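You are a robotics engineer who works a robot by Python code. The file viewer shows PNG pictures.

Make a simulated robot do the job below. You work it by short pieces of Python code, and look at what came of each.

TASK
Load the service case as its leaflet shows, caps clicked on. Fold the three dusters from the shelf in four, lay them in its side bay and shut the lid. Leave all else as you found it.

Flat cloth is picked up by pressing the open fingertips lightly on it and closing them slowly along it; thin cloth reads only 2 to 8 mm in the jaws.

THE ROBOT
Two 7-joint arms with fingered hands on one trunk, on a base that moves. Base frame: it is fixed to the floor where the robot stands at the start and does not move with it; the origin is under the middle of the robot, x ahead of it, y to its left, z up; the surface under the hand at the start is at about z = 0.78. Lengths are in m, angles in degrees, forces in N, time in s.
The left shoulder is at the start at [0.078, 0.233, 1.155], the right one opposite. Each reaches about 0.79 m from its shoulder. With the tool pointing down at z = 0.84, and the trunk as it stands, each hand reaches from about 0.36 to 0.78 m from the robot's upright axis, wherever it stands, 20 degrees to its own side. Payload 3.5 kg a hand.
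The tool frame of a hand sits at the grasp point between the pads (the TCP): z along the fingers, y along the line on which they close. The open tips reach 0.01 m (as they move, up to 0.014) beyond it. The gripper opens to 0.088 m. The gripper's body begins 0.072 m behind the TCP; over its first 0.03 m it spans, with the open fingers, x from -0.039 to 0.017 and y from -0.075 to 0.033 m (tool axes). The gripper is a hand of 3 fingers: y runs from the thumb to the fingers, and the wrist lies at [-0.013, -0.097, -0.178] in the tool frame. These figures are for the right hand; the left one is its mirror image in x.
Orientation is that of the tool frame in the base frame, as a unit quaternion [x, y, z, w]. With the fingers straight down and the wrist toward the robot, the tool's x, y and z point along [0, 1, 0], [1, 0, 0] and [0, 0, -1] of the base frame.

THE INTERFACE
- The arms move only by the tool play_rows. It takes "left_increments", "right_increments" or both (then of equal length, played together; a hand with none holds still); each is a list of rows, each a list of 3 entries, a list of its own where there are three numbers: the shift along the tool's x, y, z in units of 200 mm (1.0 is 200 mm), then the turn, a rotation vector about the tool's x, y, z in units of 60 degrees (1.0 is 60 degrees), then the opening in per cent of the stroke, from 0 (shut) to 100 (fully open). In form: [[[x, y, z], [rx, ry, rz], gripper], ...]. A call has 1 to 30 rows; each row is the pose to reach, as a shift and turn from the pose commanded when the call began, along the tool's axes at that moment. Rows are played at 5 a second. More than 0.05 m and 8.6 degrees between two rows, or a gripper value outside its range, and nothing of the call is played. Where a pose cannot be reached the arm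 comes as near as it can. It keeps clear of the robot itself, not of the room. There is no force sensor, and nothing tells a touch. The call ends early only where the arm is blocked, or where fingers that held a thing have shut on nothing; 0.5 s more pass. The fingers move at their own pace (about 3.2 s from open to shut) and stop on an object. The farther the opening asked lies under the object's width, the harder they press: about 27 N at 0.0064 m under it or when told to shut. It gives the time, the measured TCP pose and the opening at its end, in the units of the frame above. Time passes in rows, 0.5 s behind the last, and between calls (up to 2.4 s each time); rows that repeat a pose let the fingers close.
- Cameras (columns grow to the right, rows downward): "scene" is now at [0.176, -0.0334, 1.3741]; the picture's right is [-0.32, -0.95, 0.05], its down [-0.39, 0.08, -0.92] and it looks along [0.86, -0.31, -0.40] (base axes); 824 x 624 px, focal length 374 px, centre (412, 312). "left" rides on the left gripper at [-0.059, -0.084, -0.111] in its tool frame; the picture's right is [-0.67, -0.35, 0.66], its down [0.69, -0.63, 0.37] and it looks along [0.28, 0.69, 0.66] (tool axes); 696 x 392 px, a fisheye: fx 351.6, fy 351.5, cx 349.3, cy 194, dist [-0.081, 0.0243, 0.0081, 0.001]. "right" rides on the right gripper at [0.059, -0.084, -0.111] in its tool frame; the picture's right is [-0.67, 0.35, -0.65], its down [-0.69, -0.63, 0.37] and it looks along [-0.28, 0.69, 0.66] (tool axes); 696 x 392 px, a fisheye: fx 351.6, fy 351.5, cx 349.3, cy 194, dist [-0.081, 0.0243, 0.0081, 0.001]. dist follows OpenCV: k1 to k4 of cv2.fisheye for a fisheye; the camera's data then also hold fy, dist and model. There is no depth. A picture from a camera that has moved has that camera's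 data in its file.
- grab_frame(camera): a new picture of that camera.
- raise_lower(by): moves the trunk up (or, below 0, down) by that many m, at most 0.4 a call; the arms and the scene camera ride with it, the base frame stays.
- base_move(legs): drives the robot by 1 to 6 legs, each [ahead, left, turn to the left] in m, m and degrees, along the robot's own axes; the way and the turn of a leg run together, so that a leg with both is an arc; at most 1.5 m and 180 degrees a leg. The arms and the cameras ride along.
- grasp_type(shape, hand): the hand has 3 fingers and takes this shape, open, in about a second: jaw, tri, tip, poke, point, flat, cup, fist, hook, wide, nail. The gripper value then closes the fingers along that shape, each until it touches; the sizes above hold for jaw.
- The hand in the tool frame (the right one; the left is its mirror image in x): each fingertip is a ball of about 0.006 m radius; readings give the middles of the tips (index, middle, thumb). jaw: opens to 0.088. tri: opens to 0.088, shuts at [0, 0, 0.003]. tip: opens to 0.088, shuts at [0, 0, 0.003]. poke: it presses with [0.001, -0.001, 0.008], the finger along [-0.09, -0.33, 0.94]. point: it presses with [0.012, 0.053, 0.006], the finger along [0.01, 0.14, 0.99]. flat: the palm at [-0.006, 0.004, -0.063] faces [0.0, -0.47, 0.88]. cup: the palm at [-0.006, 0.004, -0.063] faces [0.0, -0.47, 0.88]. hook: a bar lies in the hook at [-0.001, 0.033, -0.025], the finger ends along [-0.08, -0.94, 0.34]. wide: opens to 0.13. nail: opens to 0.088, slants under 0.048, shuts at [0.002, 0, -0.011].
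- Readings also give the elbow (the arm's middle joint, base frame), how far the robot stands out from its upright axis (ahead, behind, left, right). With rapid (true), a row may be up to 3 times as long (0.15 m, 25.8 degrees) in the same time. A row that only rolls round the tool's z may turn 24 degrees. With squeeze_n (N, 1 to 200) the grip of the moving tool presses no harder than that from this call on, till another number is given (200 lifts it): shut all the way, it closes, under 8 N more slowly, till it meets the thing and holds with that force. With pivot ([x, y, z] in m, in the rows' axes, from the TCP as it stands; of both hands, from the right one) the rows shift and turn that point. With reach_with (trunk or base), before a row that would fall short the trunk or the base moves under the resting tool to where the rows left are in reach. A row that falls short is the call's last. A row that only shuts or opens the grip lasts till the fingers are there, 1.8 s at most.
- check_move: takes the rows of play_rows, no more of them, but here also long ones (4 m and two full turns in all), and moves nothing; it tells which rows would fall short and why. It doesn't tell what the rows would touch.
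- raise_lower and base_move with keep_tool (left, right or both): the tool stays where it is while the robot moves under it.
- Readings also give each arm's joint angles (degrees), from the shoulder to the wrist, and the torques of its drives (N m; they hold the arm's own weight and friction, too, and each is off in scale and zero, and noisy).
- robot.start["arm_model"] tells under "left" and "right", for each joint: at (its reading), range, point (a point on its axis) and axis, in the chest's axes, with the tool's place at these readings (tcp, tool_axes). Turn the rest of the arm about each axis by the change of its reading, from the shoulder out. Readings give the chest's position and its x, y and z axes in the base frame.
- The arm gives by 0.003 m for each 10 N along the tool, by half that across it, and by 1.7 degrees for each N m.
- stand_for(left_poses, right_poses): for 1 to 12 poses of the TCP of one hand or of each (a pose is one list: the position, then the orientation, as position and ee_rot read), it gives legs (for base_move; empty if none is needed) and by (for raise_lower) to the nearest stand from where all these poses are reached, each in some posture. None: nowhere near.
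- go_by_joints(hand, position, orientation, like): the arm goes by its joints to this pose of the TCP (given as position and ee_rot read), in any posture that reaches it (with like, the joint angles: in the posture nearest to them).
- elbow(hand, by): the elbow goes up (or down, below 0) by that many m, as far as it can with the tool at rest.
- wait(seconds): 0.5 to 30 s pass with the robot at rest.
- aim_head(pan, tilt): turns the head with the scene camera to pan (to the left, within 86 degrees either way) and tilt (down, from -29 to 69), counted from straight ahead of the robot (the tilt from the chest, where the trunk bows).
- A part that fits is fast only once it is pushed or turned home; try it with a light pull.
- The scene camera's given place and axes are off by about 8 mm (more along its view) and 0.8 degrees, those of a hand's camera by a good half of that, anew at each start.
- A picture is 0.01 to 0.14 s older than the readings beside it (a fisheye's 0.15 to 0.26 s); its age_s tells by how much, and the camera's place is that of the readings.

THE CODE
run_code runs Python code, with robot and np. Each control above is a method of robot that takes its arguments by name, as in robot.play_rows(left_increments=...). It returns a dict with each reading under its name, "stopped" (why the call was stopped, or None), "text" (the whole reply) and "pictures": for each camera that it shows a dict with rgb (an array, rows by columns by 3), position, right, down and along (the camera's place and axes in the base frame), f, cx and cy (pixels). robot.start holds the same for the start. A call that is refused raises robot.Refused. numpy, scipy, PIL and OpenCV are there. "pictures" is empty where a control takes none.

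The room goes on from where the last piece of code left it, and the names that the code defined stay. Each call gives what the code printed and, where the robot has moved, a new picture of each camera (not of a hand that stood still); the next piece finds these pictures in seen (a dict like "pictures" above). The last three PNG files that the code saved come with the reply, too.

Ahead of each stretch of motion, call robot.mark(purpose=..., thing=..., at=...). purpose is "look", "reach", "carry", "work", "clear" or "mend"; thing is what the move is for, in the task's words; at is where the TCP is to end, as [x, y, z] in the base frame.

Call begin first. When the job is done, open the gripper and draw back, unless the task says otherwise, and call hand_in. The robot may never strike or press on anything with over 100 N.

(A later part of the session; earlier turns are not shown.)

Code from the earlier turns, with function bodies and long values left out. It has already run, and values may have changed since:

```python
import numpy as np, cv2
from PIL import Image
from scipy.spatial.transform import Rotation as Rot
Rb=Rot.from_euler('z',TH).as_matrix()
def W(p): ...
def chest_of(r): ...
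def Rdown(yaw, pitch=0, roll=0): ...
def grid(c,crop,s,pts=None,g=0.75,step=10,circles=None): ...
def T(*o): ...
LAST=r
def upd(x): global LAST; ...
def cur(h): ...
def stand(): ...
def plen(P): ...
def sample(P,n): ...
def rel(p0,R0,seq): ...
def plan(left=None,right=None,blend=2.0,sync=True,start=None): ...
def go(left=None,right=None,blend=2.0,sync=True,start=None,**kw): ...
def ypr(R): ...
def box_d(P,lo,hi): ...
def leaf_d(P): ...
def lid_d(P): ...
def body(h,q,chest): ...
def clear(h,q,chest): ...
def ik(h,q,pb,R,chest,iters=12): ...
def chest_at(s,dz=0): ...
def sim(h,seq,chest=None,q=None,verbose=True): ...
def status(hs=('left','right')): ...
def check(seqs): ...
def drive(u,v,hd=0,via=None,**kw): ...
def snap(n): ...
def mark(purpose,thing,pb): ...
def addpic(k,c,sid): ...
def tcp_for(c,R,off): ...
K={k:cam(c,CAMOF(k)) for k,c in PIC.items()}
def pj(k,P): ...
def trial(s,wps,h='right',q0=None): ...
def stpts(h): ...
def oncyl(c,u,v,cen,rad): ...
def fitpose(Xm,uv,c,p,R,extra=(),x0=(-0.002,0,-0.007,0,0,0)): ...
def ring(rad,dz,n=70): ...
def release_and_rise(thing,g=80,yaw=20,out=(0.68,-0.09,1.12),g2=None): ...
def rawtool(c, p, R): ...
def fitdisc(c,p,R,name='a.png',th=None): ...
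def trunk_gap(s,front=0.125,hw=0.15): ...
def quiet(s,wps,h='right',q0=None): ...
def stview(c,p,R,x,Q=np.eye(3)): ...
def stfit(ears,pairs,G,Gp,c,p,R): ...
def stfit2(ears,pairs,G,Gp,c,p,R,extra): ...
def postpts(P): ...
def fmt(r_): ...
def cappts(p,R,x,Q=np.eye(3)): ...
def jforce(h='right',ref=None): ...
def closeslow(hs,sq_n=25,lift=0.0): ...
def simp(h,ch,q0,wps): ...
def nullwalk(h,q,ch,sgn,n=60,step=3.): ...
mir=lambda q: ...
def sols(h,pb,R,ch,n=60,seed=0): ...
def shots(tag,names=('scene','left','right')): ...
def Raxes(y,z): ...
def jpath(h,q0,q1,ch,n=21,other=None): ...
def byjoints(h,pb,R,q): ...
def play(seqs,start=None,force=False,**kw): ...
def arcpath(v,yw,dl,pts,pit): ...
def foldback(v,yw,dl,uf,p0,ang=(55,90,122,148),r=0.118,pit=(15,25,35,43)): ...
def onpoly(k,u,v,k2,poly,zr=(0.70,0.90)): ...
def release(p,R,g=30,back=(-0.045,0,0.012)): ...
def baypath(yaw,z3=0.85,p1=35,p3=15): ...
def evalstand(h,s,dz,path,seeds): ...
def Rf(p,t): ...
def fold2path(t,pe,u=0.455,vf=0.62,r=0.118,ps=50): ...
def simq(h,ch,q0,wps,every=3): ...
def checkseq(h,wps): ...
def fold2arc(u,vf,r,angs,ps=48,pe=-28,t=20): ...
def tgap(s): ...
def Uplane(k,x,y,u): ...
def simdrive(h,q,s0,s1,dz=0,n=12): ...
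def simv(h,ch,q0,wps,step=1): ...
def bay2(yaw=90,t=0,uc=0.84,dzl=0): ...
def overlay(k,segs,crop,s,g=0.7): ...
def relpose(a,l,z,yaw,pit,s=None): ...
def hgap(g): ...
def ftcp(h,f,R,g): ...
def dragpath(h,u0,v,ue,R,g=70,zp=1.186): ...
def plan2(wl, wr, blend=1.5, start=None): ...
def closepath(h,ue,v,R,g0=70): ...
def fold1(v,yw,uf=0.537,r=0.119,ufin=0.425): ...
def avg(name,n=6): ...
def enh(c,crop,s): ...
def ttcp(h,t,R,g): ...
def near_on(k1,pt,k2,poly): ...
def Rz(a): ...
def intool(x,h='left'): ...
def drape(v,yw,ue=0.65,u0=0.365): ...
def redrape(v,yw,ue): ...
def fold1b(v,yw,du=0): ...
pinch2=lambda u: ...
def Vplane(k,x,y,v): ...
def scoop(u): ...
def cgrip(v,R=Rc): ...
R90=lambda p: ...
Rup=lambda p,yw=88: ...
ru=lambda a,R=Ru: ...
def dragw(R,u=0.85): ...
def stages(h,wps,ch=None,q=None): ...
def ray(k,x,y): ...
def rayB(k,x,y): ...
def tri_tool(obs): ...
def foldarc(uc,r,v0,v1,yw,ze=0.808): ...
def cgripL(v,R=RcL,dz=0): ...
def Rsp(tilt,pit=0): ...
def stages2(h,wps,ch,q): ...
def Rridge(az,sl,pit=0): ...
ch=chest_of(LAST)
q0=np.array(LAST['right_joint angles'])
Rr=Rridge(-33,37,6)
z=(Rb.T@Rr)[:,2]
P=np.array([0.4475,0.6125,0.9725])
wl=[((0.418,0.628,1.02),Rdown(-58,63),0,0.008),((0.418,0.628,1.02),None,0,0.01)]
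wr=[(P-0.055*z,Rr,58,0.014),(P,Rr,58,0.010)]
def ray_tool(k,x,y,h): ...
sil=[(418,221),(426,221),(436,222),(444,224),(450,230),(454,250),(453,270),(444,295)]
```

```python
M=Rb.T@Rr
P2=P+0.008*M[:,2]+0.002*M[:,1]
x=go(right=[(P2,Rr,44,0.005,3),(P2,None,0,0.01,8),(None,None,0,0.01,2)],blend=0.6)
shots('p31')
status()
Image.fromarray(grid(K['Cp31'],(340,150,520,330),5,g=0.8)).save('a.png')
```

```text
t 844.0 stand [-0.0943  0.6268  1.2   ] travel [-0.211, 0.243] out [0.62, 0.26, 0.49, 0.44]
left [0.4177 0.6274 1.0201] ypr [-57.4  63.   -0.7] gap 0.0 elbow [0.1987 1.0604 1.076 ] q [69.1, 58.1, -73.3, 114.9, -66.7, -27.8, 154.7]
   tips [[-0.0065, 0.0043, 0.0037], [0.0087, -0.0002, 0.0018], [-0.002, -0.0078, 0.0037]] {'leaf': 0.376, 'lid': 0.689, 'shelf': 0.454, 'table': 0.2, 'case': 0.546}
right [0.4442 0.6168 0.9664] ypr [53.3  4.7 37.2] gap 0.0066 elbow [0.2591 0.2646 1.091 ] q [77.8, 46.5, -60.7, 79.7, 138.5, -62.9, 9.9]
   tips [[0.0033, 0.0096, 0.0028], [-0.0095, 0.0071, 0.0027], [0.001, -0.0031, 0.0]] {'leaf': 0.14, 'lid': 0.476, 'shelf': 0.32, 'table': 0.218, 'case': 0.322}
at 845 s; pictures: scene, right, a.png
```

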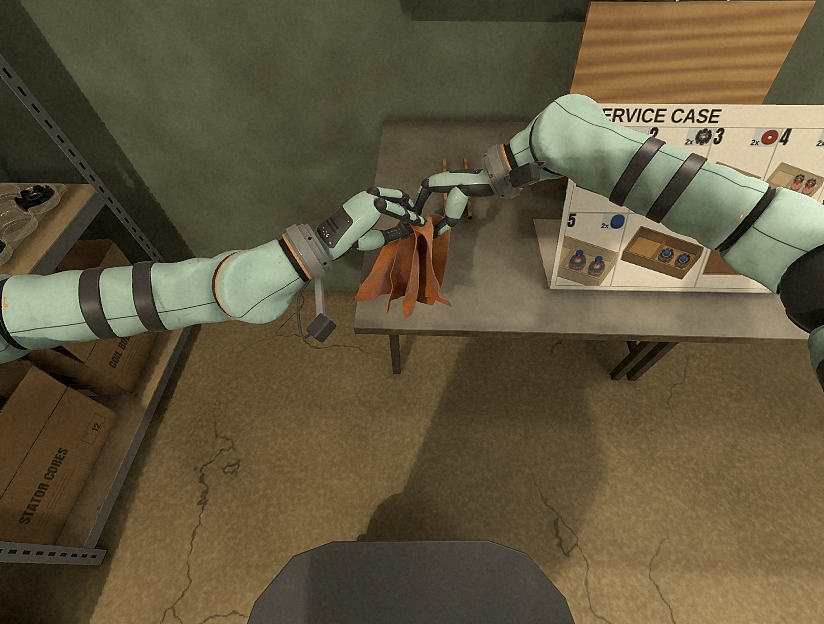

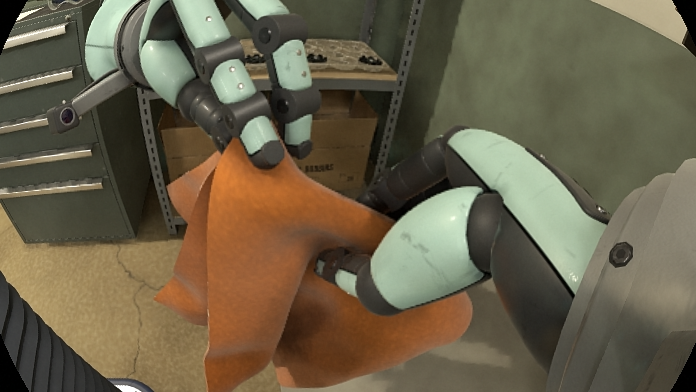

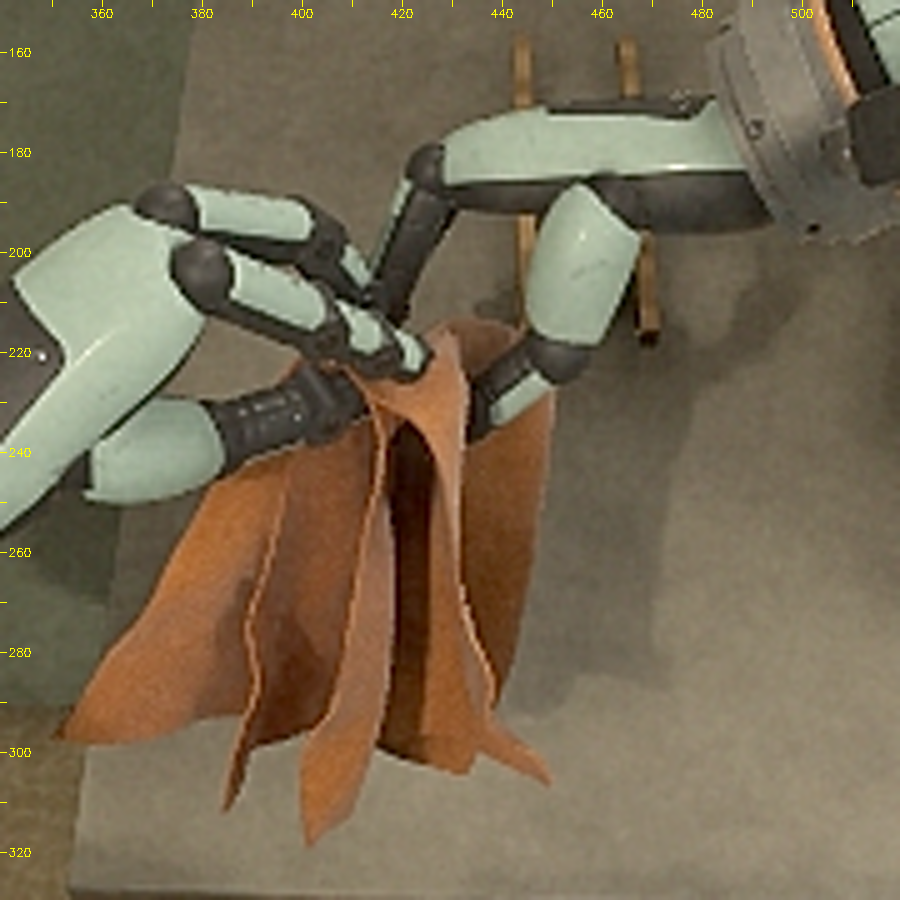

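```python
pl,Rl=cur('left');Ml=Rb.T@Rl
wl=[(pl,Rl,22,0.01,4),(pl-0.04*Ml[:,2]+[0,0,0.004],Rl,30,0.01),((0.37,0.73,1.04),Rdown(-40,55),36,0.02)]
stages('left',wl)
mark('clear','orange duster',wl[-1][0])
x=go(left=wl,blend=0.8)
wr=[((0.47,0.58,1.0),Rdown(25,14),0,0.012)]
stages('right',wr)
mark('carry','orange duster',wr[-1][0])
x=go(right=wr)
shots('p32')
status()
```

```text
[0.418 0.627 1.02 ] err 0.0000 ext 0.369 dq 0 margin J7 16 leaf 0.373 lid 0.685 shelf 0.451 table 0.197 case 0.543 q [ 69  58 -73 114 -68 -28 156] elb [0.2  1.06 1.07]
[0.399 0.658 1.042] err 0.0002 ext 0.367 dq 2 margin J7 14 leaf 0.375 lid 0.687 shelf 0.452 table 0.199 case 0.546 q [ 68  66 -71 121 -68 -27 158] elb [0.18 1.09 1.09]
[0.37 0.73 1.04] err 0.0002 ext 0.334 dq 11 margin J4 4 leaf 0.419 lid 0.728 shelf 0.468 table 0.237 case 0.589 q [ 73  81 -80 140 -26 -46 131] elb [0.13 1.13 1.15]
[0.47 0.58 1.  ] err 0.0002 ext 0.484 dq 15 margin J5 28 leaf 0.146 lid 0.482 shelf 0.324 table 0.221 case 0.328 q [ 97  57 -81 111  66 -63  87] elb [0.25 0.24 1.19]
t 851.3 stand [-0.0943  0.6268  1.2   ] travel [-0.211, 0.243] out [0.6, 0.26, 0.56, 0.46]
left [0.3694 0.7298 1.0405] ypr [-40.1  55.1   0.2] gap 0.0306 elbow [0.1285 1.1263 1.154 ] q [73.9, 81.5, -80.6, 140.6, -25.3, -47.2, 131.4]
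   tips [[-0.0049, 0.0205, 0.0038], [0.0091, 0.0227, 0.0022], [0.0001, -0.0219, 0.0029]] {'leaf': 0.489, 'lid': 0.799, 'shelf': 0.52, 'table': 0.281, 'case': 0.66}
right [0.4697 0.5796 1.0005] ypr [24.9 14.2  0.3] gap 0.0059 elbow [0.2481 0.2415 1.186 ] q [95.6, 57.9, -79.3, 112.4, 65.9, -64.4, 86.8]
   tips [[0.0033, 0.0096, 0.0028], [-0.0091, 0.0081, 0.0012], [0.001, -0.0031, 0.0]] {'leaf': 0.241, 'lid': 0.572, 'shelf': 0.391, 'table': 0.269, 'case': 0.419}
at 852 s; pictures: scene, right, left
```

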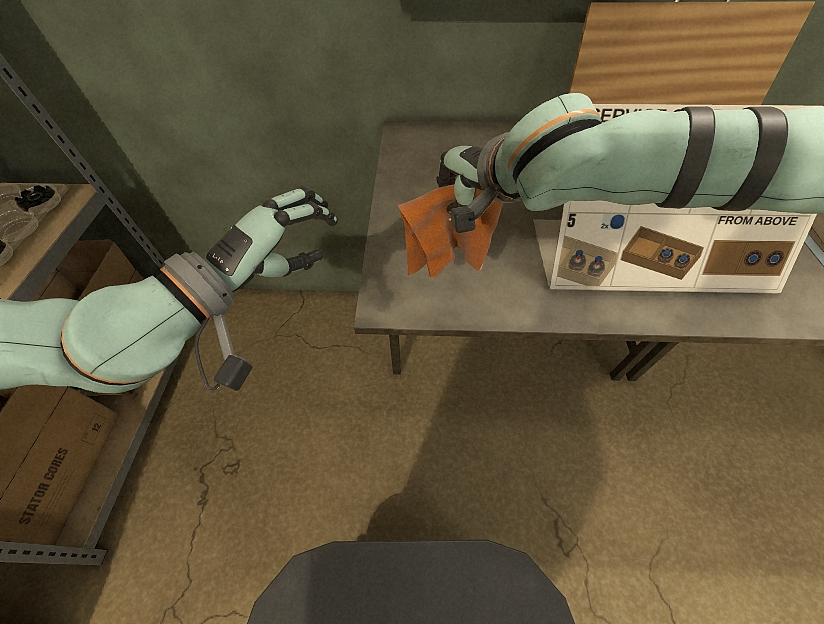

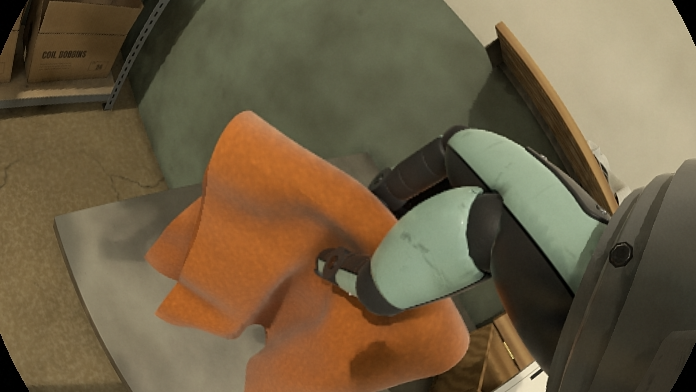

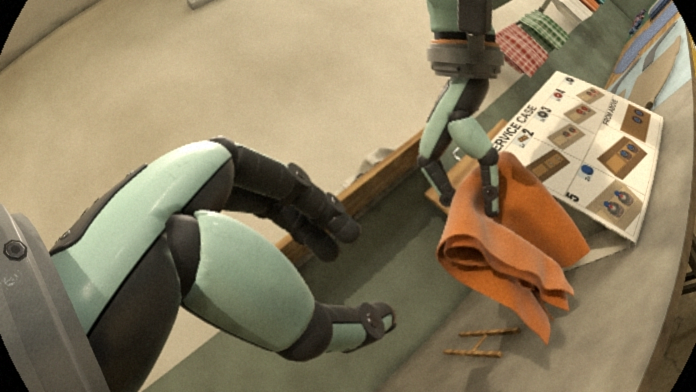

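```python
shots('p33')
Image.fromarray(grid(K['Cp33'],(380,160,520,300),6,g=0.8)).save('a.png')
Image.fromarray(grid(K['Lp33'],(420,130,610,360),4,g=0.7)).save('b.png')
```

```text
at 852 s; pictures: a.png, b.png
```

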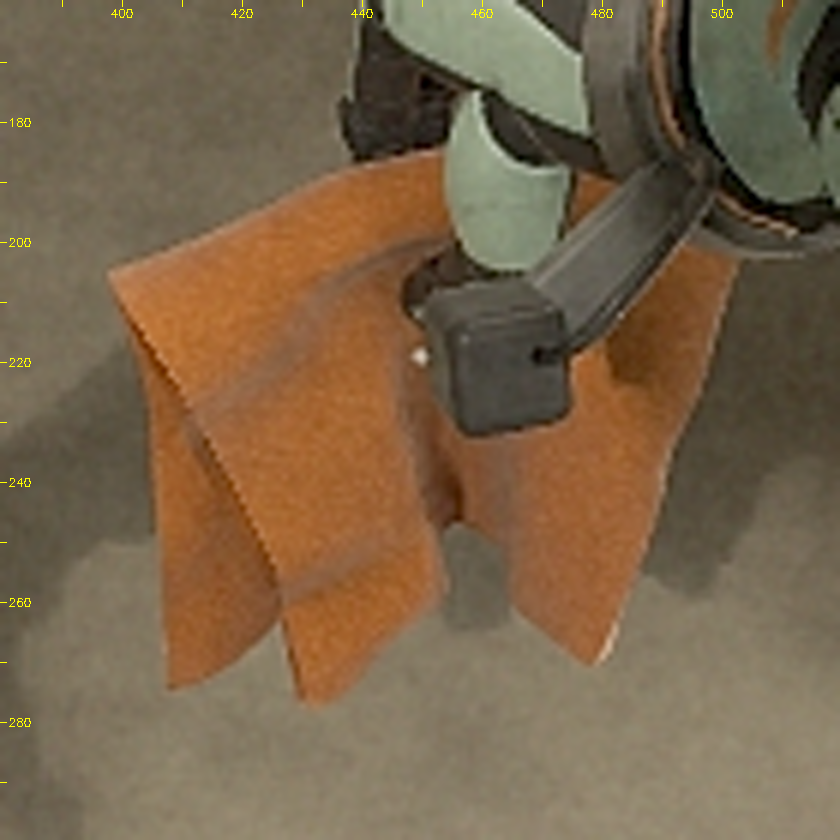

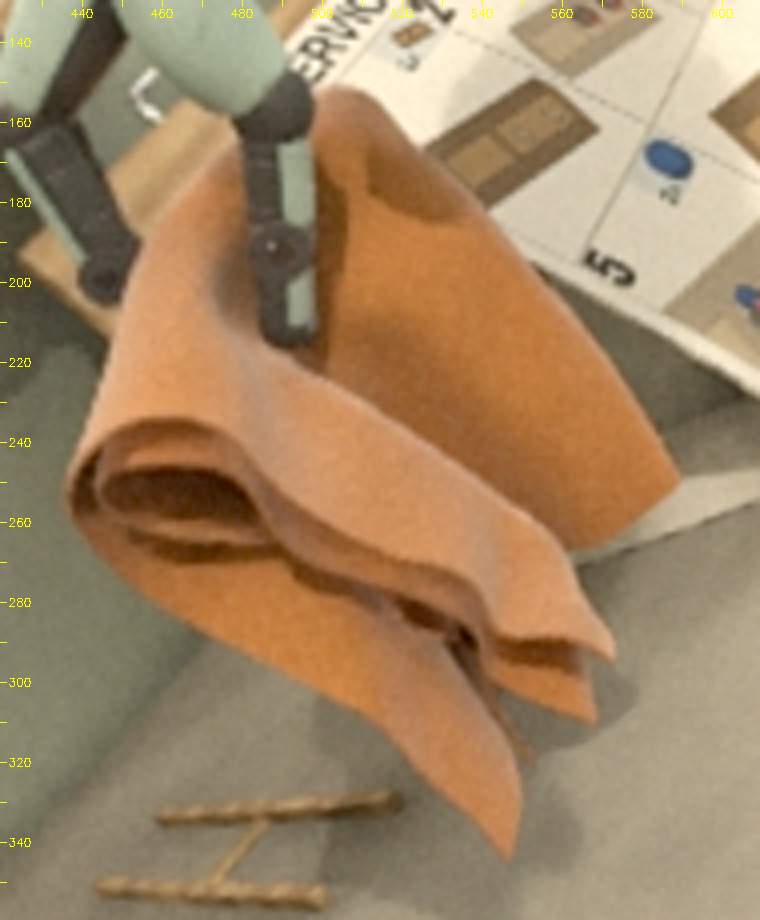

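```python
for nm,a,b in [('spine open',(398,205),(450,238)),('spine closed',(503,203),(511,153)),('thumb open',(431,277),(573,294)),('finger open',(408,274),(547,344)),('thumb fold',(480,270),(589,250))]:
    p,e=T(('Cp33',*a),('Lp33',*b));print(nm,np.round(p-cur('right')[0],3),e,'yawframe',np.round(Rot.from_euler('z',-25,degrees=True).apply(p-cur('right')[0]),3))
p,e=T(('Cp33',456,246),('Rp33',262,325));print('mid bottom',e,np.round(Rot.from_euler('z',-25,degrees=True).apply(p-cur('right')[0]),3))
```

```text
spine open [-0.023  0.067  0.016] [0.0061 0.0061] yawframe [0.007 0.07  0.016]
spine closed [-0.011 -0.062  0.019] [0.0021 0.0021] yawframe [-0.037 -0.052  0.019]
thumb open [-0.045  0.025 -0.093] [0.0014 0.0014] yawframe [-0.03   0.041 -0.093]
finger open [-0.023  0.059 -0.111] [0.0012 0.0012] yawframe [ 0.004  0.064 -0.111]
thumb fold [-0.018 -0.051 -0.105] [0.0001 0.0001] yawframe [-0.038 -0.039 -0.105]
mid bottom [0.0005 0.0005] [ 0.001 -0.016 -0.08 ]
at 852 s; pictures: none, as the robot has not moved
```

```python
wr=[((0.48,0.55,1.02),Rdown(20,45),0,0.012)]
stages('right',wr)
x=go(right=wr)
shots('p34')
Image.fromarray(grid(K['Cp34'],(400,140,560,300),5,g=0.8)).save('a.png')
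Image.fromarray(grid(K['Lp34'],(420,100,620,340),4,g=0.7)).save('b.png')
```

```text
[0.48 0.55 1.02] err 0.0002 ext 0.371 dq 11 margin J4 20 leaf 0.228 lid 0.570 shelf 0.393 table 0.245 case 0.406 q [ 76  62 -72 124  15 -69 112] elb [0.22 0.2  1.11]
at 854 s; pictures: scene, right, a.png, b.png
```

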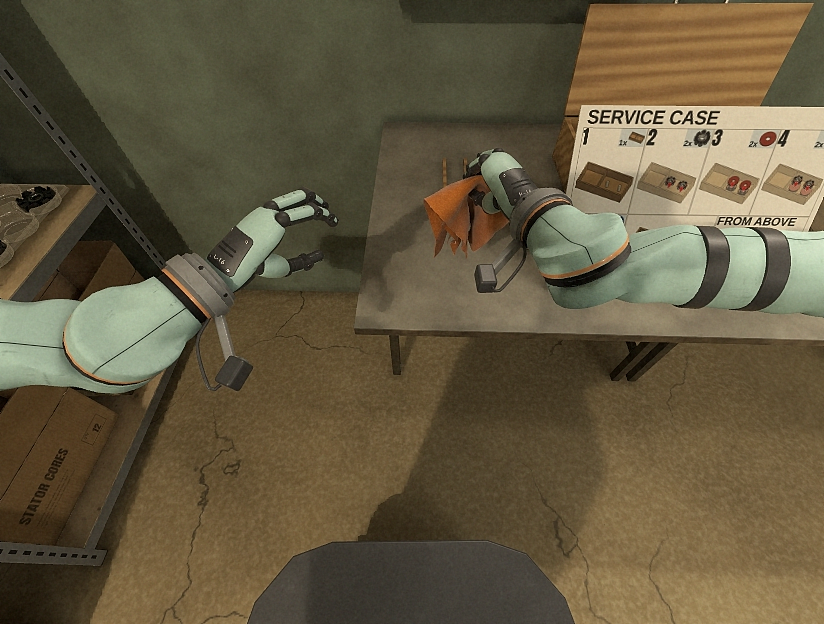

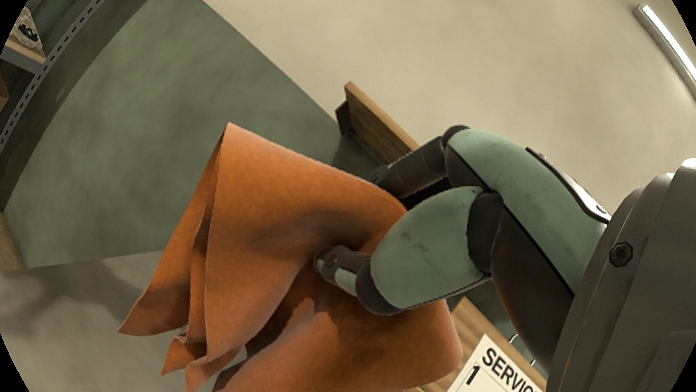

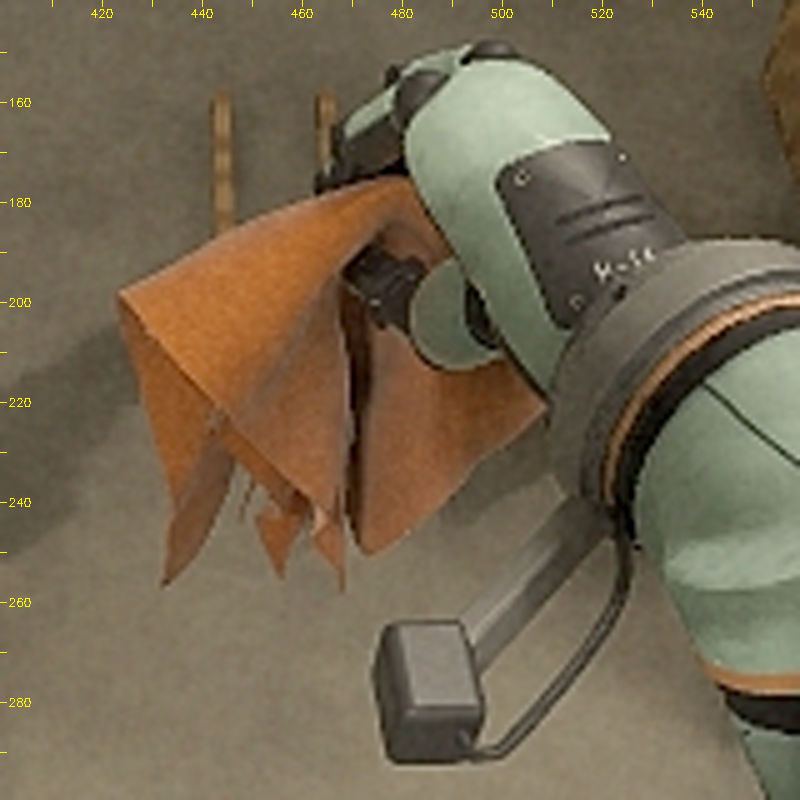

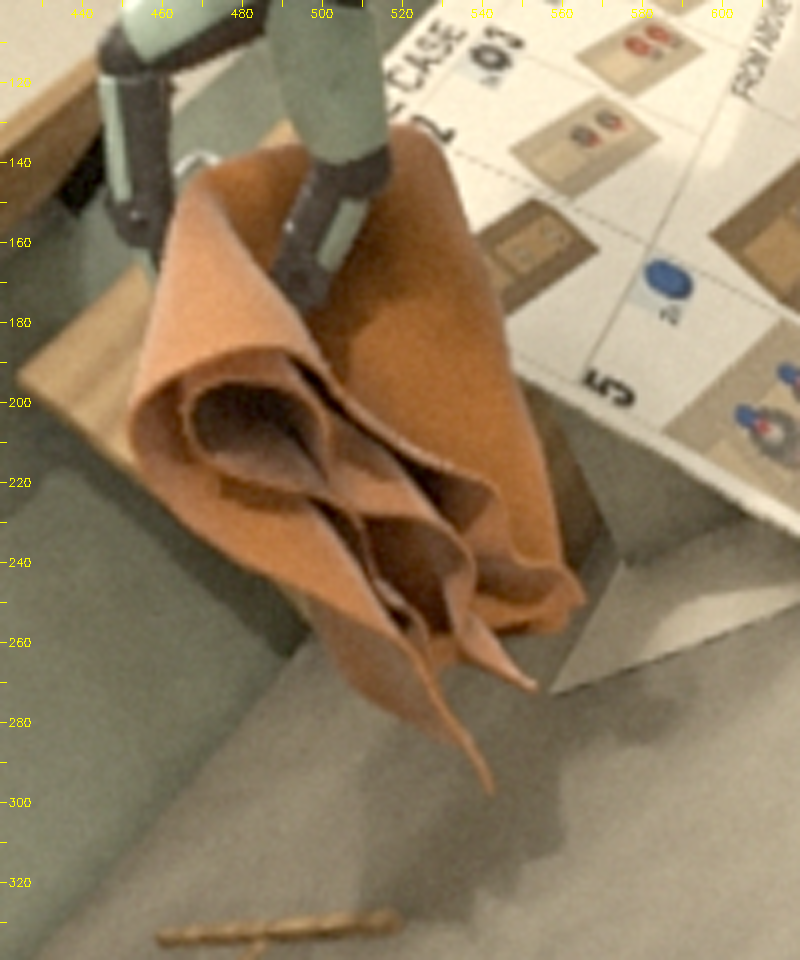

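```python
SB=np.array([0.184,-0.100,71.7])
def torel(p,s):
    t=np.radians(s[2]);d=np.array(p[:2])-s[:2];return d[0]*np.cos(t)+d[1]*np.sin(t),-d[0]*np.sin(t)+d[1]*np.cos(t)
def lay_path(u=0.836,dz=0,yw=95):
    return [((u-0.012,0.055,1.0),Rdown(yw-3,10),0,0.016),((u,0.068,0.958),Rdown(yw,6),0,0.012),((u,0.118,0.946),Rdown(yw,3),0,0.012),((u,0.154,0.924),Rdown(yw,-2),0,0.012),((u,0.177,0.896),Rdown(yw,-9),0,0.011),((u,0.19,0.876),Rdown(yw,-14),0,0.009)]
for Pc,yw,pt in [((0.75,0.10,1.20),85,12),((0.73,0.14,1.20),80,12)]:
    a,l=torel(Pc,SB);pc,Rc_=relpose(a,l,Pc[2],yw-SB[2],pt);print('rel',round(a,3),round(l,3),pc)
    ch=chest_at(stand(),0.08)
    q,o=stages2('right',[((0.48,0.55,1.10),Rdown(20,15),0,0.02),((0.42,0.38,1.19),Rdown(16,12),0,0.02),(pc,Rc_,0,0.02)],ch,np.array(LAST['right_joint angles']));print('\n'.join(o))
    print(simdrive('right',q,stand(),SB,0.08))
    ch=chest_at(SB,0.08)
    q,o=stages2('right',[((0.79,0.06,1.08),Rdown(89,12),0,0.02)]+lay_path()+[((0.836,0.215,0.86),Rdown(95,-18),0,0.01),((0.836,0.22,0.832),Rdown(95,-20),0,0.01)],ch,q);print('\n'.join(o));print()
```

```text
rel 0.368 -0.475 [0.2832 0.1601 1.2   ]
err 0.0000 ext 0.376 dq 13 margin J4 20 leaf 0.260 lid 0.581 shelf 0.373 table 0.330 case 0.450 q [ 96  61 -78 112  68 -67  88] elb [0.24 0.23 1.27]
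err 0.0001 ext 0.373 dq 3 margin J4 21 leaf 0.260 lid 0.581 shelf 0.375 table 0.368 case 0.451 q [101  96 -74 122  96 -63  62] elb [0.1  0.13 1.32]
err 0.0001 ext 0.350 dq 5 margin J2 8 leaf 0.323 lid 0.621 shelf 0.443 table 0.459 case 0.501 q [103 139 -85 119 136 -59   2] elb [-0.12  0.12  1.3 ]
({'leaf': 0.202, 'lid': 0.27, 'shelf': 0.103, 'table': 0.389, 'case': 0.368, 'cloth-leaf': 0.037, 'trunk': 0.039}, array([0.75, 0.1 , 1.2 ]))
err 0.0001 ext 0.371 dq 5 margin J2 4 leaf 0.123 lid 0.176 shelf 0.043 table 0.348 case 0.248 q [ 112  143 -114  113  138  -49  -29] elb [ 0.64 -0.31  1.26]
err 0.0001 ext 0.421 dq 4 margin J2 4 leaf 0.103 lid 0.107 shelf 0.042 table 0.269 case 0.169 q [ 124  138 -136  100  143  -46  -48] elb [ 0.67 -0.28  1.24]
err 0.0388 ext 0.447 dq 5 margin J3 0 leaf 0.104 lid 0.084 shelf 0.052 table 0.247 case 0.147 q [ 128  127 -147   93  155  -41  -62] elb [ 0.69 -0.24  1.26]
err 0.0756 ext 0.456 dq 7 margin J3 0 leaf 0.118 lid 0.079 shelf 0.017 table 0.214 case 0.114 q [ 101  109 -135   90  164  -32  -75] elb [ 0.72 -0.16  1.3 ]
err 0.0170 ext 0.469 dq 5 margin J5 0 leaf 0.109 lid 0.078 shelf 0.000 table 0.199 case 0.099 q [  81  101 -113   86  164  -30  -61] elb [ 0.73 -0.12  1.28]
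err 0.0001 ext 0.490 dq 3 margin J5 1 leaf 0.108 lid 0.075 shelf -0.007 table 0.174 case 0.074 q [  84   91 -118   79  158  -32  -49] elb [ 0.73 -0.08  1.27]
err 0.0000 ext 0.507 dq 2 margin J5 7 leaf 0.109 lid 0.073 shelf -0.007 table 0.154 case 0.054 q [  85   84 -121   73  156  -35  -44] elb [ 0.73 -0.04  1.25]
err 0.0001 ext 0.529 dq 3 margin J5 6 leaf 0.112 lid 0.071 shelf -0.003 table 0.138 case 0.038 q [  84   76 -122   64  158  -40  -39] elb [ 0.72 -0.01  1.24]
err 0.0002 ext 0.543 dq 2 margin J5 4 leaf 0.097 lid 0.062 shelf 0.010 table 0.110 case 0.010 q [  80   71 -121   57  160  -41  -40] elb [0.71 0.01 1.21]

rel 0.399 -0.443 [0.3142 0.1923 1.2   ]
err 0.0000 ext 0.376 dq 13 margin J4 20 leaf 0.260 lid 0.581 shelf 0.373 table 0.330 case 0.450 q [ 96  61 -78 112  68 -67  88] elb [0.24 0.23 1.27]
err 0.0001 ext 0.373 dq 3 margin J4 21 leaf 0.260 lid 0.581 shelf 0.375 table 0.368 case 0.451 q [101  96 -74 122  96 -63  62] elb [0.1  0.13 1.32]
err 0.0001 ext 0.332 dq 4 margin J2 14 leaf 0.323 lid 0.621 shelf 0.442 table 0.459 case 0.501 q [100 133 -81 123 122 -55  20] elb [-0.1   0.12  1.31]
({'leaf': 0.202, 'lid': 0.291, 'shelf': 0.118, 'table': 0.388, 'case': 0.368, 'cloth-leaf': 0.034, 'trunk': 0.039}, array([0.73, 0.14, 1.2 ]))
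err 0.0001 ext 0.371 dq 6 margin J2 4 leaf 0.123 lid 0.176 shelf 0.042 table 0.348 case 0.248 q [ 112  143 -115  113  138  -49  -29] elb [ 0.64 -0.31  1.26]
err 0.0001 ext 0.421 dq 4 margin J2 4 leaf 0.103 lid 0.107 shelf 0.042 table 0.269 case 0.169 q [ 124  138 -136  100  143  -46  -48] elb [ 0.67 -0.28  1.24]
err 0.0394 ext 0.447 dq 5 margin J3 0 leaf 0.104 lid 0.084 shelf 0.052 table 0.247 case 0.147 q [ 128  127 -147   93  155  -41  -62] elb [ 0.69 -0.24  1.26]
err 0.0756 ext 0.456 dq 7 margin J3 0 leaf 0.118 lid 0.079 shelf 0.017 table 0.214 case 0.114 q [ 101  109 -135   90  164  -32  -75] elb [ 0.72 -0.16  1.3 ]
err 0.0170 ext 0.469 dq 5 margin J5 0 leaf 0.109 lid 0.078 shelf 0.000 table 0.199 case 0.099 q [  81  101 -113   86  164  -30  -61] elb [ 0.73 -0.12  1.28]
err 0.0001 ext 0.490 dq 3 margin J5 1 leaf 0.108 lid 0.075 shelf -0.007 table 0.174 case 0.074 q [  84   91 -118   79  158  -32  -49] elb [ 0.73 -0.08  1.27]
err 0.0000 ext 0.507 dq 2 margin J5 7 leaf 0.109 lid 0.073 shelf -0.007 table 0.154 case 0.054 q [  85   84 -121   73  156  -35  -44] elb [ 0.73 -0.04  1.25]
err 0.0001 ext 0.529 dq 3 margin J5 6 leaf 0.112 lid 0.071 shelf -0.003 table 0.138 case 0.038 q [  84   76 -122   64  158  -40  -39] elb [ 0.72 -0.01  1.24]
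err 0.0002 ext 0.543 dq 2 margin J5 4 leaf 0.097 lid 0.062 shelf 0.010 table 0.110 case 0.010 q [  80   71 -121   57  160  -41  -40] elb [0.71 0.01 1.21]
at 854 s; pictures: none, as the robot has not moved
```

```python
ch=chest_at(SB,0.08)
qb=np.array([46.6,95.0,-80.3,84.1,6.7,21.1,73.2])
for u,yw in [(0.836,95),(0.83,92)]:
    q,o=stages2('right',[((0.83,0.10,0.95),Rdown(90,12),0,0.02)]+lay_path(u,0,yw)[1:]+[((u,0.215,0.86),Rdown(yw,-18),0,0.01),((u,0.22,0.832),Rdown(yw,-20),0,0.01)],ch,qb);print('\n'.join(o));print()
# backwards: from the start of the laying path up and out
q,o=stages2('right',[((0.836,0.068,0.958),Rdown(92,8),0,0.02),((0.82,0.05,1.0),Rdown(90,14),0,0.02),((0.79,0.05,1.08),Rdown(88,18),0,0.02),((0.76,0.08,1.18),Rdown(86,20),0,0.02)],ch,qb);print('\n'.join(o))
```

```text
err 0.0001 ext 0.472 dq 4 margin J2 33 leaf 0.096 lid 0.070 shelf 0.052 table 0.158 case 0.058 q [ 36 114 -77  98  23  29  54] elb [ 0.71 -0.18  1.31]
err 0.0002 ext 0.439 dq 6 margin J2 30 leaf 0.097 lid 0.080 shelf 0.065 table 0.219 case 0.119 q [ 33 117 -74  95   5  36  65] elb [ 0.7  -0.19  1.32]
err 0.0002 ext 0.452 dq 6 margin J2 31 leaf 0.110 lid 0.080 shelf 0.019 table 0.220 case 0.120 q [ 33 109 -65  91 -20  32  92] elb [ 0.72 -0.17  1.29]
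err 0.0001 ext 0.469 dq 8 margin J2 38 leaf 0.108 lid 0.078 shelf 0.000 table 0.200 case 0.100 q [ 42 100 -67  86 -48  35 116] elb [ 0.73 -0.15  1.25]
err 0.0001 ext 0.490 dq 5 margin J7 44 leaf 0.108 lid 0.075 shelf 0.001 table 0.174 case 0.074 q [ 51  92 -72  79 -66  42 128] elb [ 0.74 -0.11  1.23]
err 0.0002 ext 0.506 dq 3 margin J7 41 leaf 0.109 lid 0.073 shelf 0.004 table 0.154 case 0.054 q [ 55  86 -76  73 -74  47 131] elb [ 0.74 -0.08  1.21]
err 0.0001 ext 0.528 dq 3 margin J7 40 leaf 0.093 lid 0.071 shelf 0.009 table 0.138 case 0.038 q [ 60  78 -79  64 -79  52 131] elb [ 0.73 -0.05  1.19]
err 0.0002 ext 0.543 dq 2 margin J7 41 leaf 0.074 lid 0.062 shelf 0.019 table 0.110 case 0.010 q [ 60  73 -80  57 -79  53 130] elb [ 0.72 -0.03  1.17]

err 0.0001 ext 0.472 dq 4 margin J2 33 leaf 0.096 lid 0.070 shelf 0.052 table 0.158 case 0.058 q [ 36 114 -77  98  23  29  54] elb [ 0.71 -0.18  1.31]
err 0.0001 ext 0.430 dq 4 margin J2 29 leaf 0.096 lid 0.089 shelf 0.065 table 0.219 case 0.119 q [ 32 118 -75  98  10  31  65] elb [ 0.7  -0.19  1.33]
err 0.0002 ext 0.441 dq 7 margin J2 29 leaf 0.099 lid 0.091 shelf 0.020 table 0.220 case 0.120 q [ 30 110 -62  94 -19  27  96] elb [ 0.72 -0.17  1.29]
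err 0.0001 ext 0.460 dq 9 margin J2 37 leaf 0.098 lid 0.088 shelf 0.001 table 0.200 case 0.100 q [ 39 101 -64  89 -52  31 124] elb [ 0.73 -0.15  1.26]
err 0.0001 ext 0.481 dq 5 margin J7 36 leaf 0.098 lid 0.084 shelf 0.001 table 0.174 case 0.074 q [ 48  93 -69  82 -71  40 136] elb [ 0.74 -0.12  1.23]
err 0.0002 ext 0.499 dq 3 margin J7 33 leaf 0.100 lid 0.081 shelf 0.008 table 0.154 case 0.054 q [ 53  87 -72  76 -79  46 139] elb [ 0.74 -0.09  1.21]
err 0.0001 ext 0.522 dq 3 margin J7 33 leaf 0.092 lid 0.076 shelf 0.013 table 0.138 case 0.038 q [ 58  79 -75  67 -84  52 138] elb [ 0.73 -0.05  1.19]
err 0.0002 ext 0.537 dq 2 margin J7 34 leaf 0.073 lid 0.068 shelf 0.022 table 0.110 case 0.010 q [ 58  74 -76  60 -84  53 136] elb [ 0.72 -0.03  1.17]

err 0.0000 ext 0.473 dq 3 margin J2 30 leaf 0.103 lid 0.070 shelf 0.051 table 0.157 case 0.057 q [ 39 117 -82  97  12  33  61] elb [ 0.7  -0.19  1.32]
err 0.0001 ext 0.430 dq 4 margin J2 21 leaf 0.095 lid 0.086 shelf 0.079 table 0.232 case 0.132 q [ 44 126 -89 105  24  37  48] elb [ 0.68 -0.22  1.35]
err 0.0000 ext 0.402 dq 3 margin J2 7 leaf 0.094 lid 0.114 shelf 0.058 table 0.270 case 0.170 q [ 45 140 -84 115  25  38  54] elb [ 0.63 -0.24  1.4 ]
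err 0.0405 ext 0.363 dq 4 margin J2 0 leaf 0.116 lid 0.174 shelf 0.059 table 0.347 case 0.247 q [ 45 147 -69 120  17  37  77] elb [ 0.6  -0.25  1.42]
at 854 s; pictures: none, as the robot has not moved
```

```python
def Rlay(yw,pit,tilt=-8): return Rb@Rot.from_euler('y',tilt,degrees=True).as_matrix()@Rb.T@Rdown(yw,pit)
def lay_path(u=0.836,yw=94,dz=0):
    return [((u,0.068,0.958),Rlay(yw,13),0,0.012),((u,0.118,0.946),Rlay(yw,13),0,0.012),((u,0.154,0.924),Rlay(yw,10),0,0.012),((u,0.177,0.896),Rlay(yw,4),0,0.011),((u,0.19,0.874),Rlay(yw,-2),0,0.009),
            ((u,0.214,0.858+dz*0.5),Rlay(yw,-8),0,0.008),((u,0.22,0.834+dz),Rlay(yw,-16),0,0.008)]
ch=chest_at(stand(),0.08)
a,l=torel((0.815,0.03),SB);pc,Rc_=relpose(a,l,1.01,92-SB[2],14);print(a,l,pc)
for w in ([((0.44,0.36,0.97),Rdown(24,32),0,0.02),((0.37,0.19,0.94),Rdown(24,22),0,0.02),((0.30,0.11,0.96),Rdown(22,15),0,0.02),(pc,Rc_,0,0.02)],
          [((0.44,0.36,0.97),Rdown(32,32),0,0.02),((0.37,0.19,0.94),Rdown(36,26),0,0.02),((0.30,0.11,0.96),Rdown(30,18),0,0.02),(pc,Rc_,0,0.02)]):
    q,o=stages2('right',w,ch,np.array(LAST['right_joint angles']));print('\n'.join(o))
    print(simdrive('right',q,stand(),np.array([-0.03,-0.08,8]),0.08),simdrive('right',q,np.array([-0.03,-0.08,8]),SB,0.08))
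    q,o=stages2('right',lay_path(),chest_at(SB,0.08),q);print('\n'.join(o));print()
```

```text
0.32155455180888 -0.5582684571162788 [0.2389 0.0754 1.01  ]
err 0.0002 ext 0.351 dq 4 margin J4 18 leaf 0.196 lid 0.541 shelf 0.409 table 0.219 case 0.353 q [ 53  87 -72 118 -20 -27 120] elb [0.1  0.11 1.21]
err 0.1906 ext 0.394 dq 23 margin J7 0 leaf 0.197 lid 0.542 shelf 0.451 table 0.214 case 0.354 q [  50  106  -84  107 -110  -19  172] elb [0.03 0.1  1.28]
err 0.3084 ext 0.404 dq 16 margin J7 0 leaf 0.240 lid 0.593 shelf 0.513 table 0.218 case 0.404 q [  -2  122  -44  105 -114  -34  172] elb [0.02 0.12 1.35]
err 0.3278 ext 0.404 dq 8 margin J7 0 leaf 0.306 lid 0.656 shelf 0.563 table 0.272 case 0.470 q [-18 141 -53 106 -90 -66 172] elb [0.06 0.18 1.41]
({'leaf': 0.363, 'lid': 0.675, 'shelf': 0.608, 'table': 0.293, 'case': 0.503, 'cloth-leaf': 0.252, 'trunk': 0.286}, array([ 0.391, -0.605,  1.026])) ({'leaf': 0.133, 'lid': 0.126, 'shelf': 0.078, 'table': 0.268, 'case': 0.168, 'cloth-leaf': 0.18, 'trunk': 0.039}, array([0.841, 0.045, 1.026]))
err 0.2426 ext 0.423 dq 3 margin J7 0 leaf 0.135 lid 0.102 shelf 0.078 table 0.215 case 0.115 q [-31 132 -33 100 -91 -51 172] elb [ 0.69 -0.11  1.36]
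err 0.2433 ext 0.440 dq 3 margin J7 0 leaf 0.130 lid 0.100 shelf 0.045 table 0.203 case 0.103 q [-44 133 -15  95 -90 -45 172] elb [ 0.69 -0.09  1.35]
err 0.2520 ext 0.460 dq 2 margin J7 0 leaf 0.123 lid 0.098 shelf 0.026 table 0.188 case 0.088 q [-58 137  -1  89 -90 -40 172] elb [ 0.69 -0.05  1.33]
err 0.2803 ext 0.479 dq 2 margin J1 0 leaf 0.114 lid 0.098 shelf 0.018 table 0.174 case 0.074 q [-66 146   4  83 -90 -35 172] elb [ 0.68 -0.01  1.31]
err 0.3011 ext 0.490 dq 1 margin J1 0 leaf 0.111 lid 0.079 shelf 0.004 table 0.175 case 0.075 q [-66 147   3  79 -93 -29 172] elb [ 0.68 -0.    1.31]
err 0.3449 ext 0.500 dq 1 margin J1 0 leaf 0.125 lid 0.043 shelf -0.010 table 0.184 case 0.084 q [-66 147  -3  75 -96 -27 172] elb [ 0.68 -0.01  1.31]
err 0.3759 ext 0.503 dq 1 margin J1 0 leaf 0.144 lid 0.022 shelf -0.012 table 0.192 case 0.092 q [-66 147  -8  74 -98 -24 172] elb [ 0.68 -0.01  1.31]

err 0.0001 ext 0.371 dq 6 margin J4 19 leaf 0.190 lid 0.535 shelf 0.409 table 0.219 case 0.347 q [ 44  87 -61 113 -34 -12 122] elb [0.09 0.11 1.2 ]
err 0.0002 ext 0.440 dq 11 margin J4 31 leaf 0.192 lid 0.536 shelf 0.446 table 0.208 case 0.348 q [ -8  78   0  95 -49  37  94] elb [-0.03  0.09  1.14]
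err 0.0001 ext 0.440 dq 5 margin J1 31 leaf 0.233 lid 0.587 shelf 0.512 table 0.210 case 0.399 q [-35  82  22  95 -47  42  94] elb [-0.08  0.09  1.2 ]
err 0.0001 ext 0.439 dq 6 margin J1 5 leaf 0.304 lid 0.656 shelf 0.568 table 0.265 case 0.470 q [-61  78  48 102 -52  43 105] elb [-0.14  0.1   1.24]
({'leaf': 0.363, 'lid': 0.678, 'shelf': 0.614, 'table': 0.285, 'case': 0.505, 'cloth-leaf': 0.264, 'trunk': 0.286}, array([ 0.366, -0.588,  1.01 ])) ({'leaf': 0.102, 'lid': 0.114, 'shelf': 0.087, 'table': 0.276, 'case': 0.176, 'cloth-leaf': 0.16, 'trunk': 0.039}, array([0.815, 0.03 , 1.01 ]))
err 0.0001 ext 0.431 dq 3 margin J1 5 leaf 0.095 lid 0.096 shelf 0.087 table 0.226 case 0.126 q [-47  84  30  97 -50  31 101] elb [ 0.69 -0.28  1.23]
err 0.0001 ext 0.441 dq 4 margin J1 19 leaf 0.098 lid 0.093 shelf 0.054 table 0.214 case 0.114 q [-32  91  13  94 -47  25 105] elb [ 0.71 -0.24  1.23]
err 0.0002 ext 0.451 dq 8 margin J1 35 leaf 0.099 lid 0.091 shelf 0.035 table 0.194 case 0.094 q [ -6  95 -14  92 -51  22 114] elb [ 0.72 -0.2   1.22]
err 0.0001 ext 0.463 dq 7 margin J7 40 leaf 0.101 lid 0.088 shelf 0.034 table 0.170 case 0.070 q [ 18  93 -38  88 -70  24 132] elb [ 0.73 -0.16  1.21]
err 0.0001 ext 0.476 dq 5 margin J7 30 leaf 0.100 lid 0.084 shelf 0.039 table 0.151 case 0.051 q [ 29  88 -48  84 -85  31 142] elb [ 0.73 -0.13  1.19]
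err 0.0002 ext 0.495 dq 3 margin J7 26 leaf 0.088 lid 0.081 shelf 0.041 table 0.136 case 0.036 q [ 39  82 -54  77 -96  41 146] elb [ 0.73 -0.1   1.17]
err 0.0002 ext 0.515 dq 2 margin J7 25 leaf 0.066 lid 0.075 shelf 0.042 table 0.113 case 0.013 q [  46   76  -60   70 -104   50  146] elb [ 0.73 -0.06  1.16]
at 854 s; pictures: none, as the robot has not moved
```

```python
mark('carry','orange duster',(0.836,0.22,0.834))
upd(robot.raise_lower(by=0.08))
wr=[((0.44,0.36,0.99),Rdown(32,30),0,0.022),((0.37,0.19,0.95),Rdown(36,24),0,0.022),((0.30,0.11,0.96),Rdown(30,17),0,0.02)]
pL,RL_=relpose(0.52,0.19,1.05,-8,38)
wl=[(pL,RL_,36,0.02)]
stages('right',wr);stages('left',wl)
x=go(left=wl,right=wr,sync=False)
status()
shots('p35',('scene','right'))
```

```text
[0.44 0.36 0.99] err 0.0001 ext 0.390 dq 6 margin J4 26 leaf 0.200 lid 0.539 shelf 0.409 table 0.241 case 0.355 q [ 36  79 -48 108  49 -12  36] elb [0.07 0.11 1.17]
[0.37 0.19 0.95] err 0.0002 ext 0.445 dq 11 margin J4 36 leaf 0.201 lid 0.540 shelf 0.438 table 0.219 case 0.356 q [ 58  98 -95  93  22  34  44] elb [0.03 0.1  1.26]
[0.3  0.11 0.96] err 0.0002 ext 0.445 dq 2 margin J2 38 leaf 0.237 lid 0.588 shelf 0.507 table 0.221 case 0.400 q [  57  109 -100   94   13   38   51] elb [-0.02  0.1   1.3 ]
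[0.422 0.828 1.05 ] err 0.0001 ext 0.309 dq 6 margin J4 11 leaf 0.508 lid 0.809 shelf 0.483 table 0.309 case 0.682 q [ 34  57 -37 128  21 -72  86] elb [0.08 1.1  1.08]
t 862.7 stand [-0.0943  0.6268  1.2   ] travel [-0.291, 0.163] out [0.55, 0.26, 0.54, 0.66]
left [0.4217 0.8283 1.0508] ypr [-6.9 37.7  0.1] gap 0.0306 elbow [0.0798 1.0978 1.079 ] q [33.2, 57.3, -35.5, 128.8, 22.1, -71.9, 85.0]
   tips [[-0.0049, 0.0205, 0.0038], [0.0091, 0.0227, 0.0022], [0.0001, -0.0219, 0.0029]] {'leaf': 0.511, 'lid': 0.812, 'shelf': 0.486, 'table': 0.313, 'case': 0.685}
right [0.299  0.1108 0.9598] ypr [29.7 16.7  0.4] gap 0.0055 elbow [-0.0199  0.0976  1.3   ] q [55.6, 110.1, -98.2, 95.3, 13.1, 37.7, 51.4]
   tips [[0.0055, 0.009, 0.004], [-0.0102, 0.0086, 0.0035], [0.001, -0.0031, 0.0]] {'leaf': 0.303, 'lid': 0.655, 'shelf': 0.567, 'table': 0.264, 'case': 0.469}
at 863 s; pictures: scene, right, left
```

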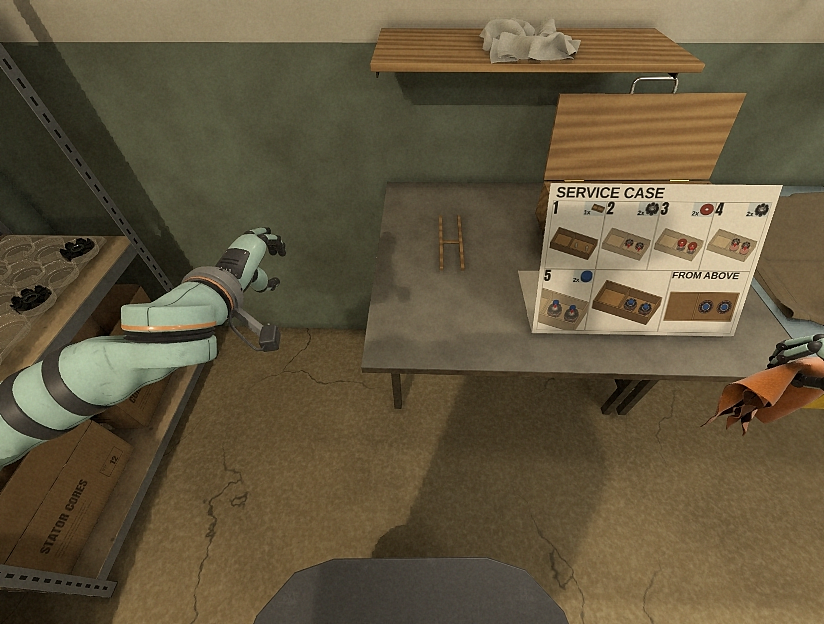

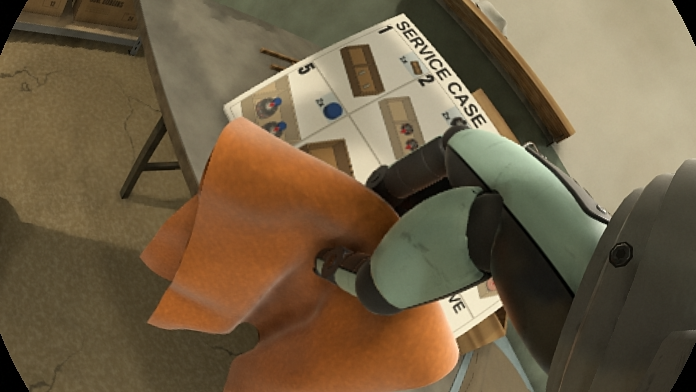

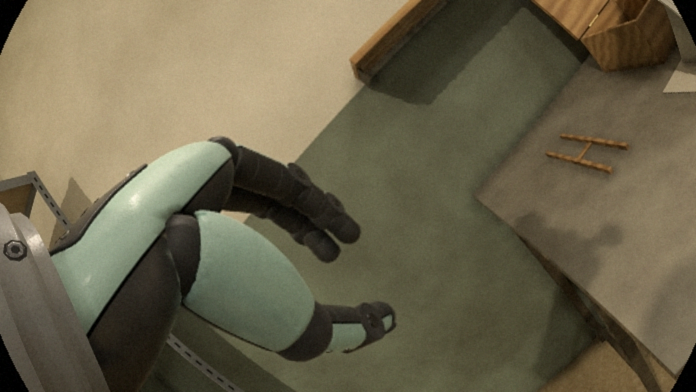

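```python
wr=[(pc,Rc_,0,0.02)]
stages('right',wr)
x=go(right=wr)
qr=LAST['right_joint angles'];ql=LAST['left_joint angles'];via=np.array([-0.03,-0.08,8])
for h,q in (('right',qr),('left',ql)): print(h,simdrive(h,q,stand(),via),simdrive(h,q,via,SB))
x=drive(*SB,via=[tuple(via)]);print(x['stopped'])
upd(robot.aim_head(pan=-40,tilt=35))
status()
shots('p36',('scene','right'))
```

```text
[0.239 0.075 1.01 ] err 0.0002 ext 0.436 dq 3 margin J2 23 leaf 0.307 lid 0.659 shelf 0.570 table 0.268 case 0.473 q [ 54 124 -97 103   9  37  60] elb [-0.08  0.11  1.34]
right ({'leaf': 0.366, 'lid': 0.681, 'shelf': 0.617, 'table': 0.288, 'case': 0.508, 'cloth-leaf': 0.267, 'trunk': 0.286}, array([ 0.364, -0.588,  1.013])) ({'leaf': 0.103, 'lid': 0.115, 'shelf': 0.088, 'table': 0.279, 'case': 0.179, 'cloth-leaf': 0.159, 'trunk': 0.039}, array([0.814, 0.028, 1.013]))
left ({'leaf': 0.232, 'lid': 0.56, 'shelf': 0.435, 'table': 0.295, 'case': 0.388, 'cloth-leaf': 0.114, 'trunk': 0.286}, array([0.456, 0.181, 1.053])) ({'leaf': 0.232, 'lid': 0.56, 'shelf': 0.435, 'table': 0.295, 'case': 0.388, 'cloth-leaf': 0.114, 'trunk': 0.039}, array([0.165, 0.451, 1.053]))
None
t 873.3 stand [ 0.1843 -0.0919 73.4   ] travel [-0.292, 0.163] out [0.55, 0.26, 0.54, 0.67]
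left [0.1525 0.4601 1.0507] ypr [65.  37.7  0.1] gap 0.0306 elbow [-0.2097  0.2189  1.079 ] q [33.3, 57.2, -35.5, 128.7, 22.1, -71.9, 84.9]
   tips [[-0.0049, 0.0205, 0.0038], [0.0091, 0.0227, 0.0022], [0.0001, -0.0219, 0.0029]] {'leaf': 0.435, 'lid': 0.789, 'shelf': 0.678, 'table': 0.377, 'case': 0.599}
right [0.8119 0.0531 1.0099] ypr [93.4 14.3  0. ] gap 0.0053 elbow [ 0.6742 -0.2369  1.347 ] q [52.5, 124.9, -96.2, 103.2, 10.2, 37.1, 58.8]
   tips [[0.0055, 0.009, 0.004], [-0.0098, 0.0084, 0.0023], [0.002, -0.003, 0.0002]] {'leaf': 0.097, 'lid': 0.116, 'shelf': 0.072, 'table': 0.278, 'case': 0.178}
at 873 s; pictures: scene, right, left
```

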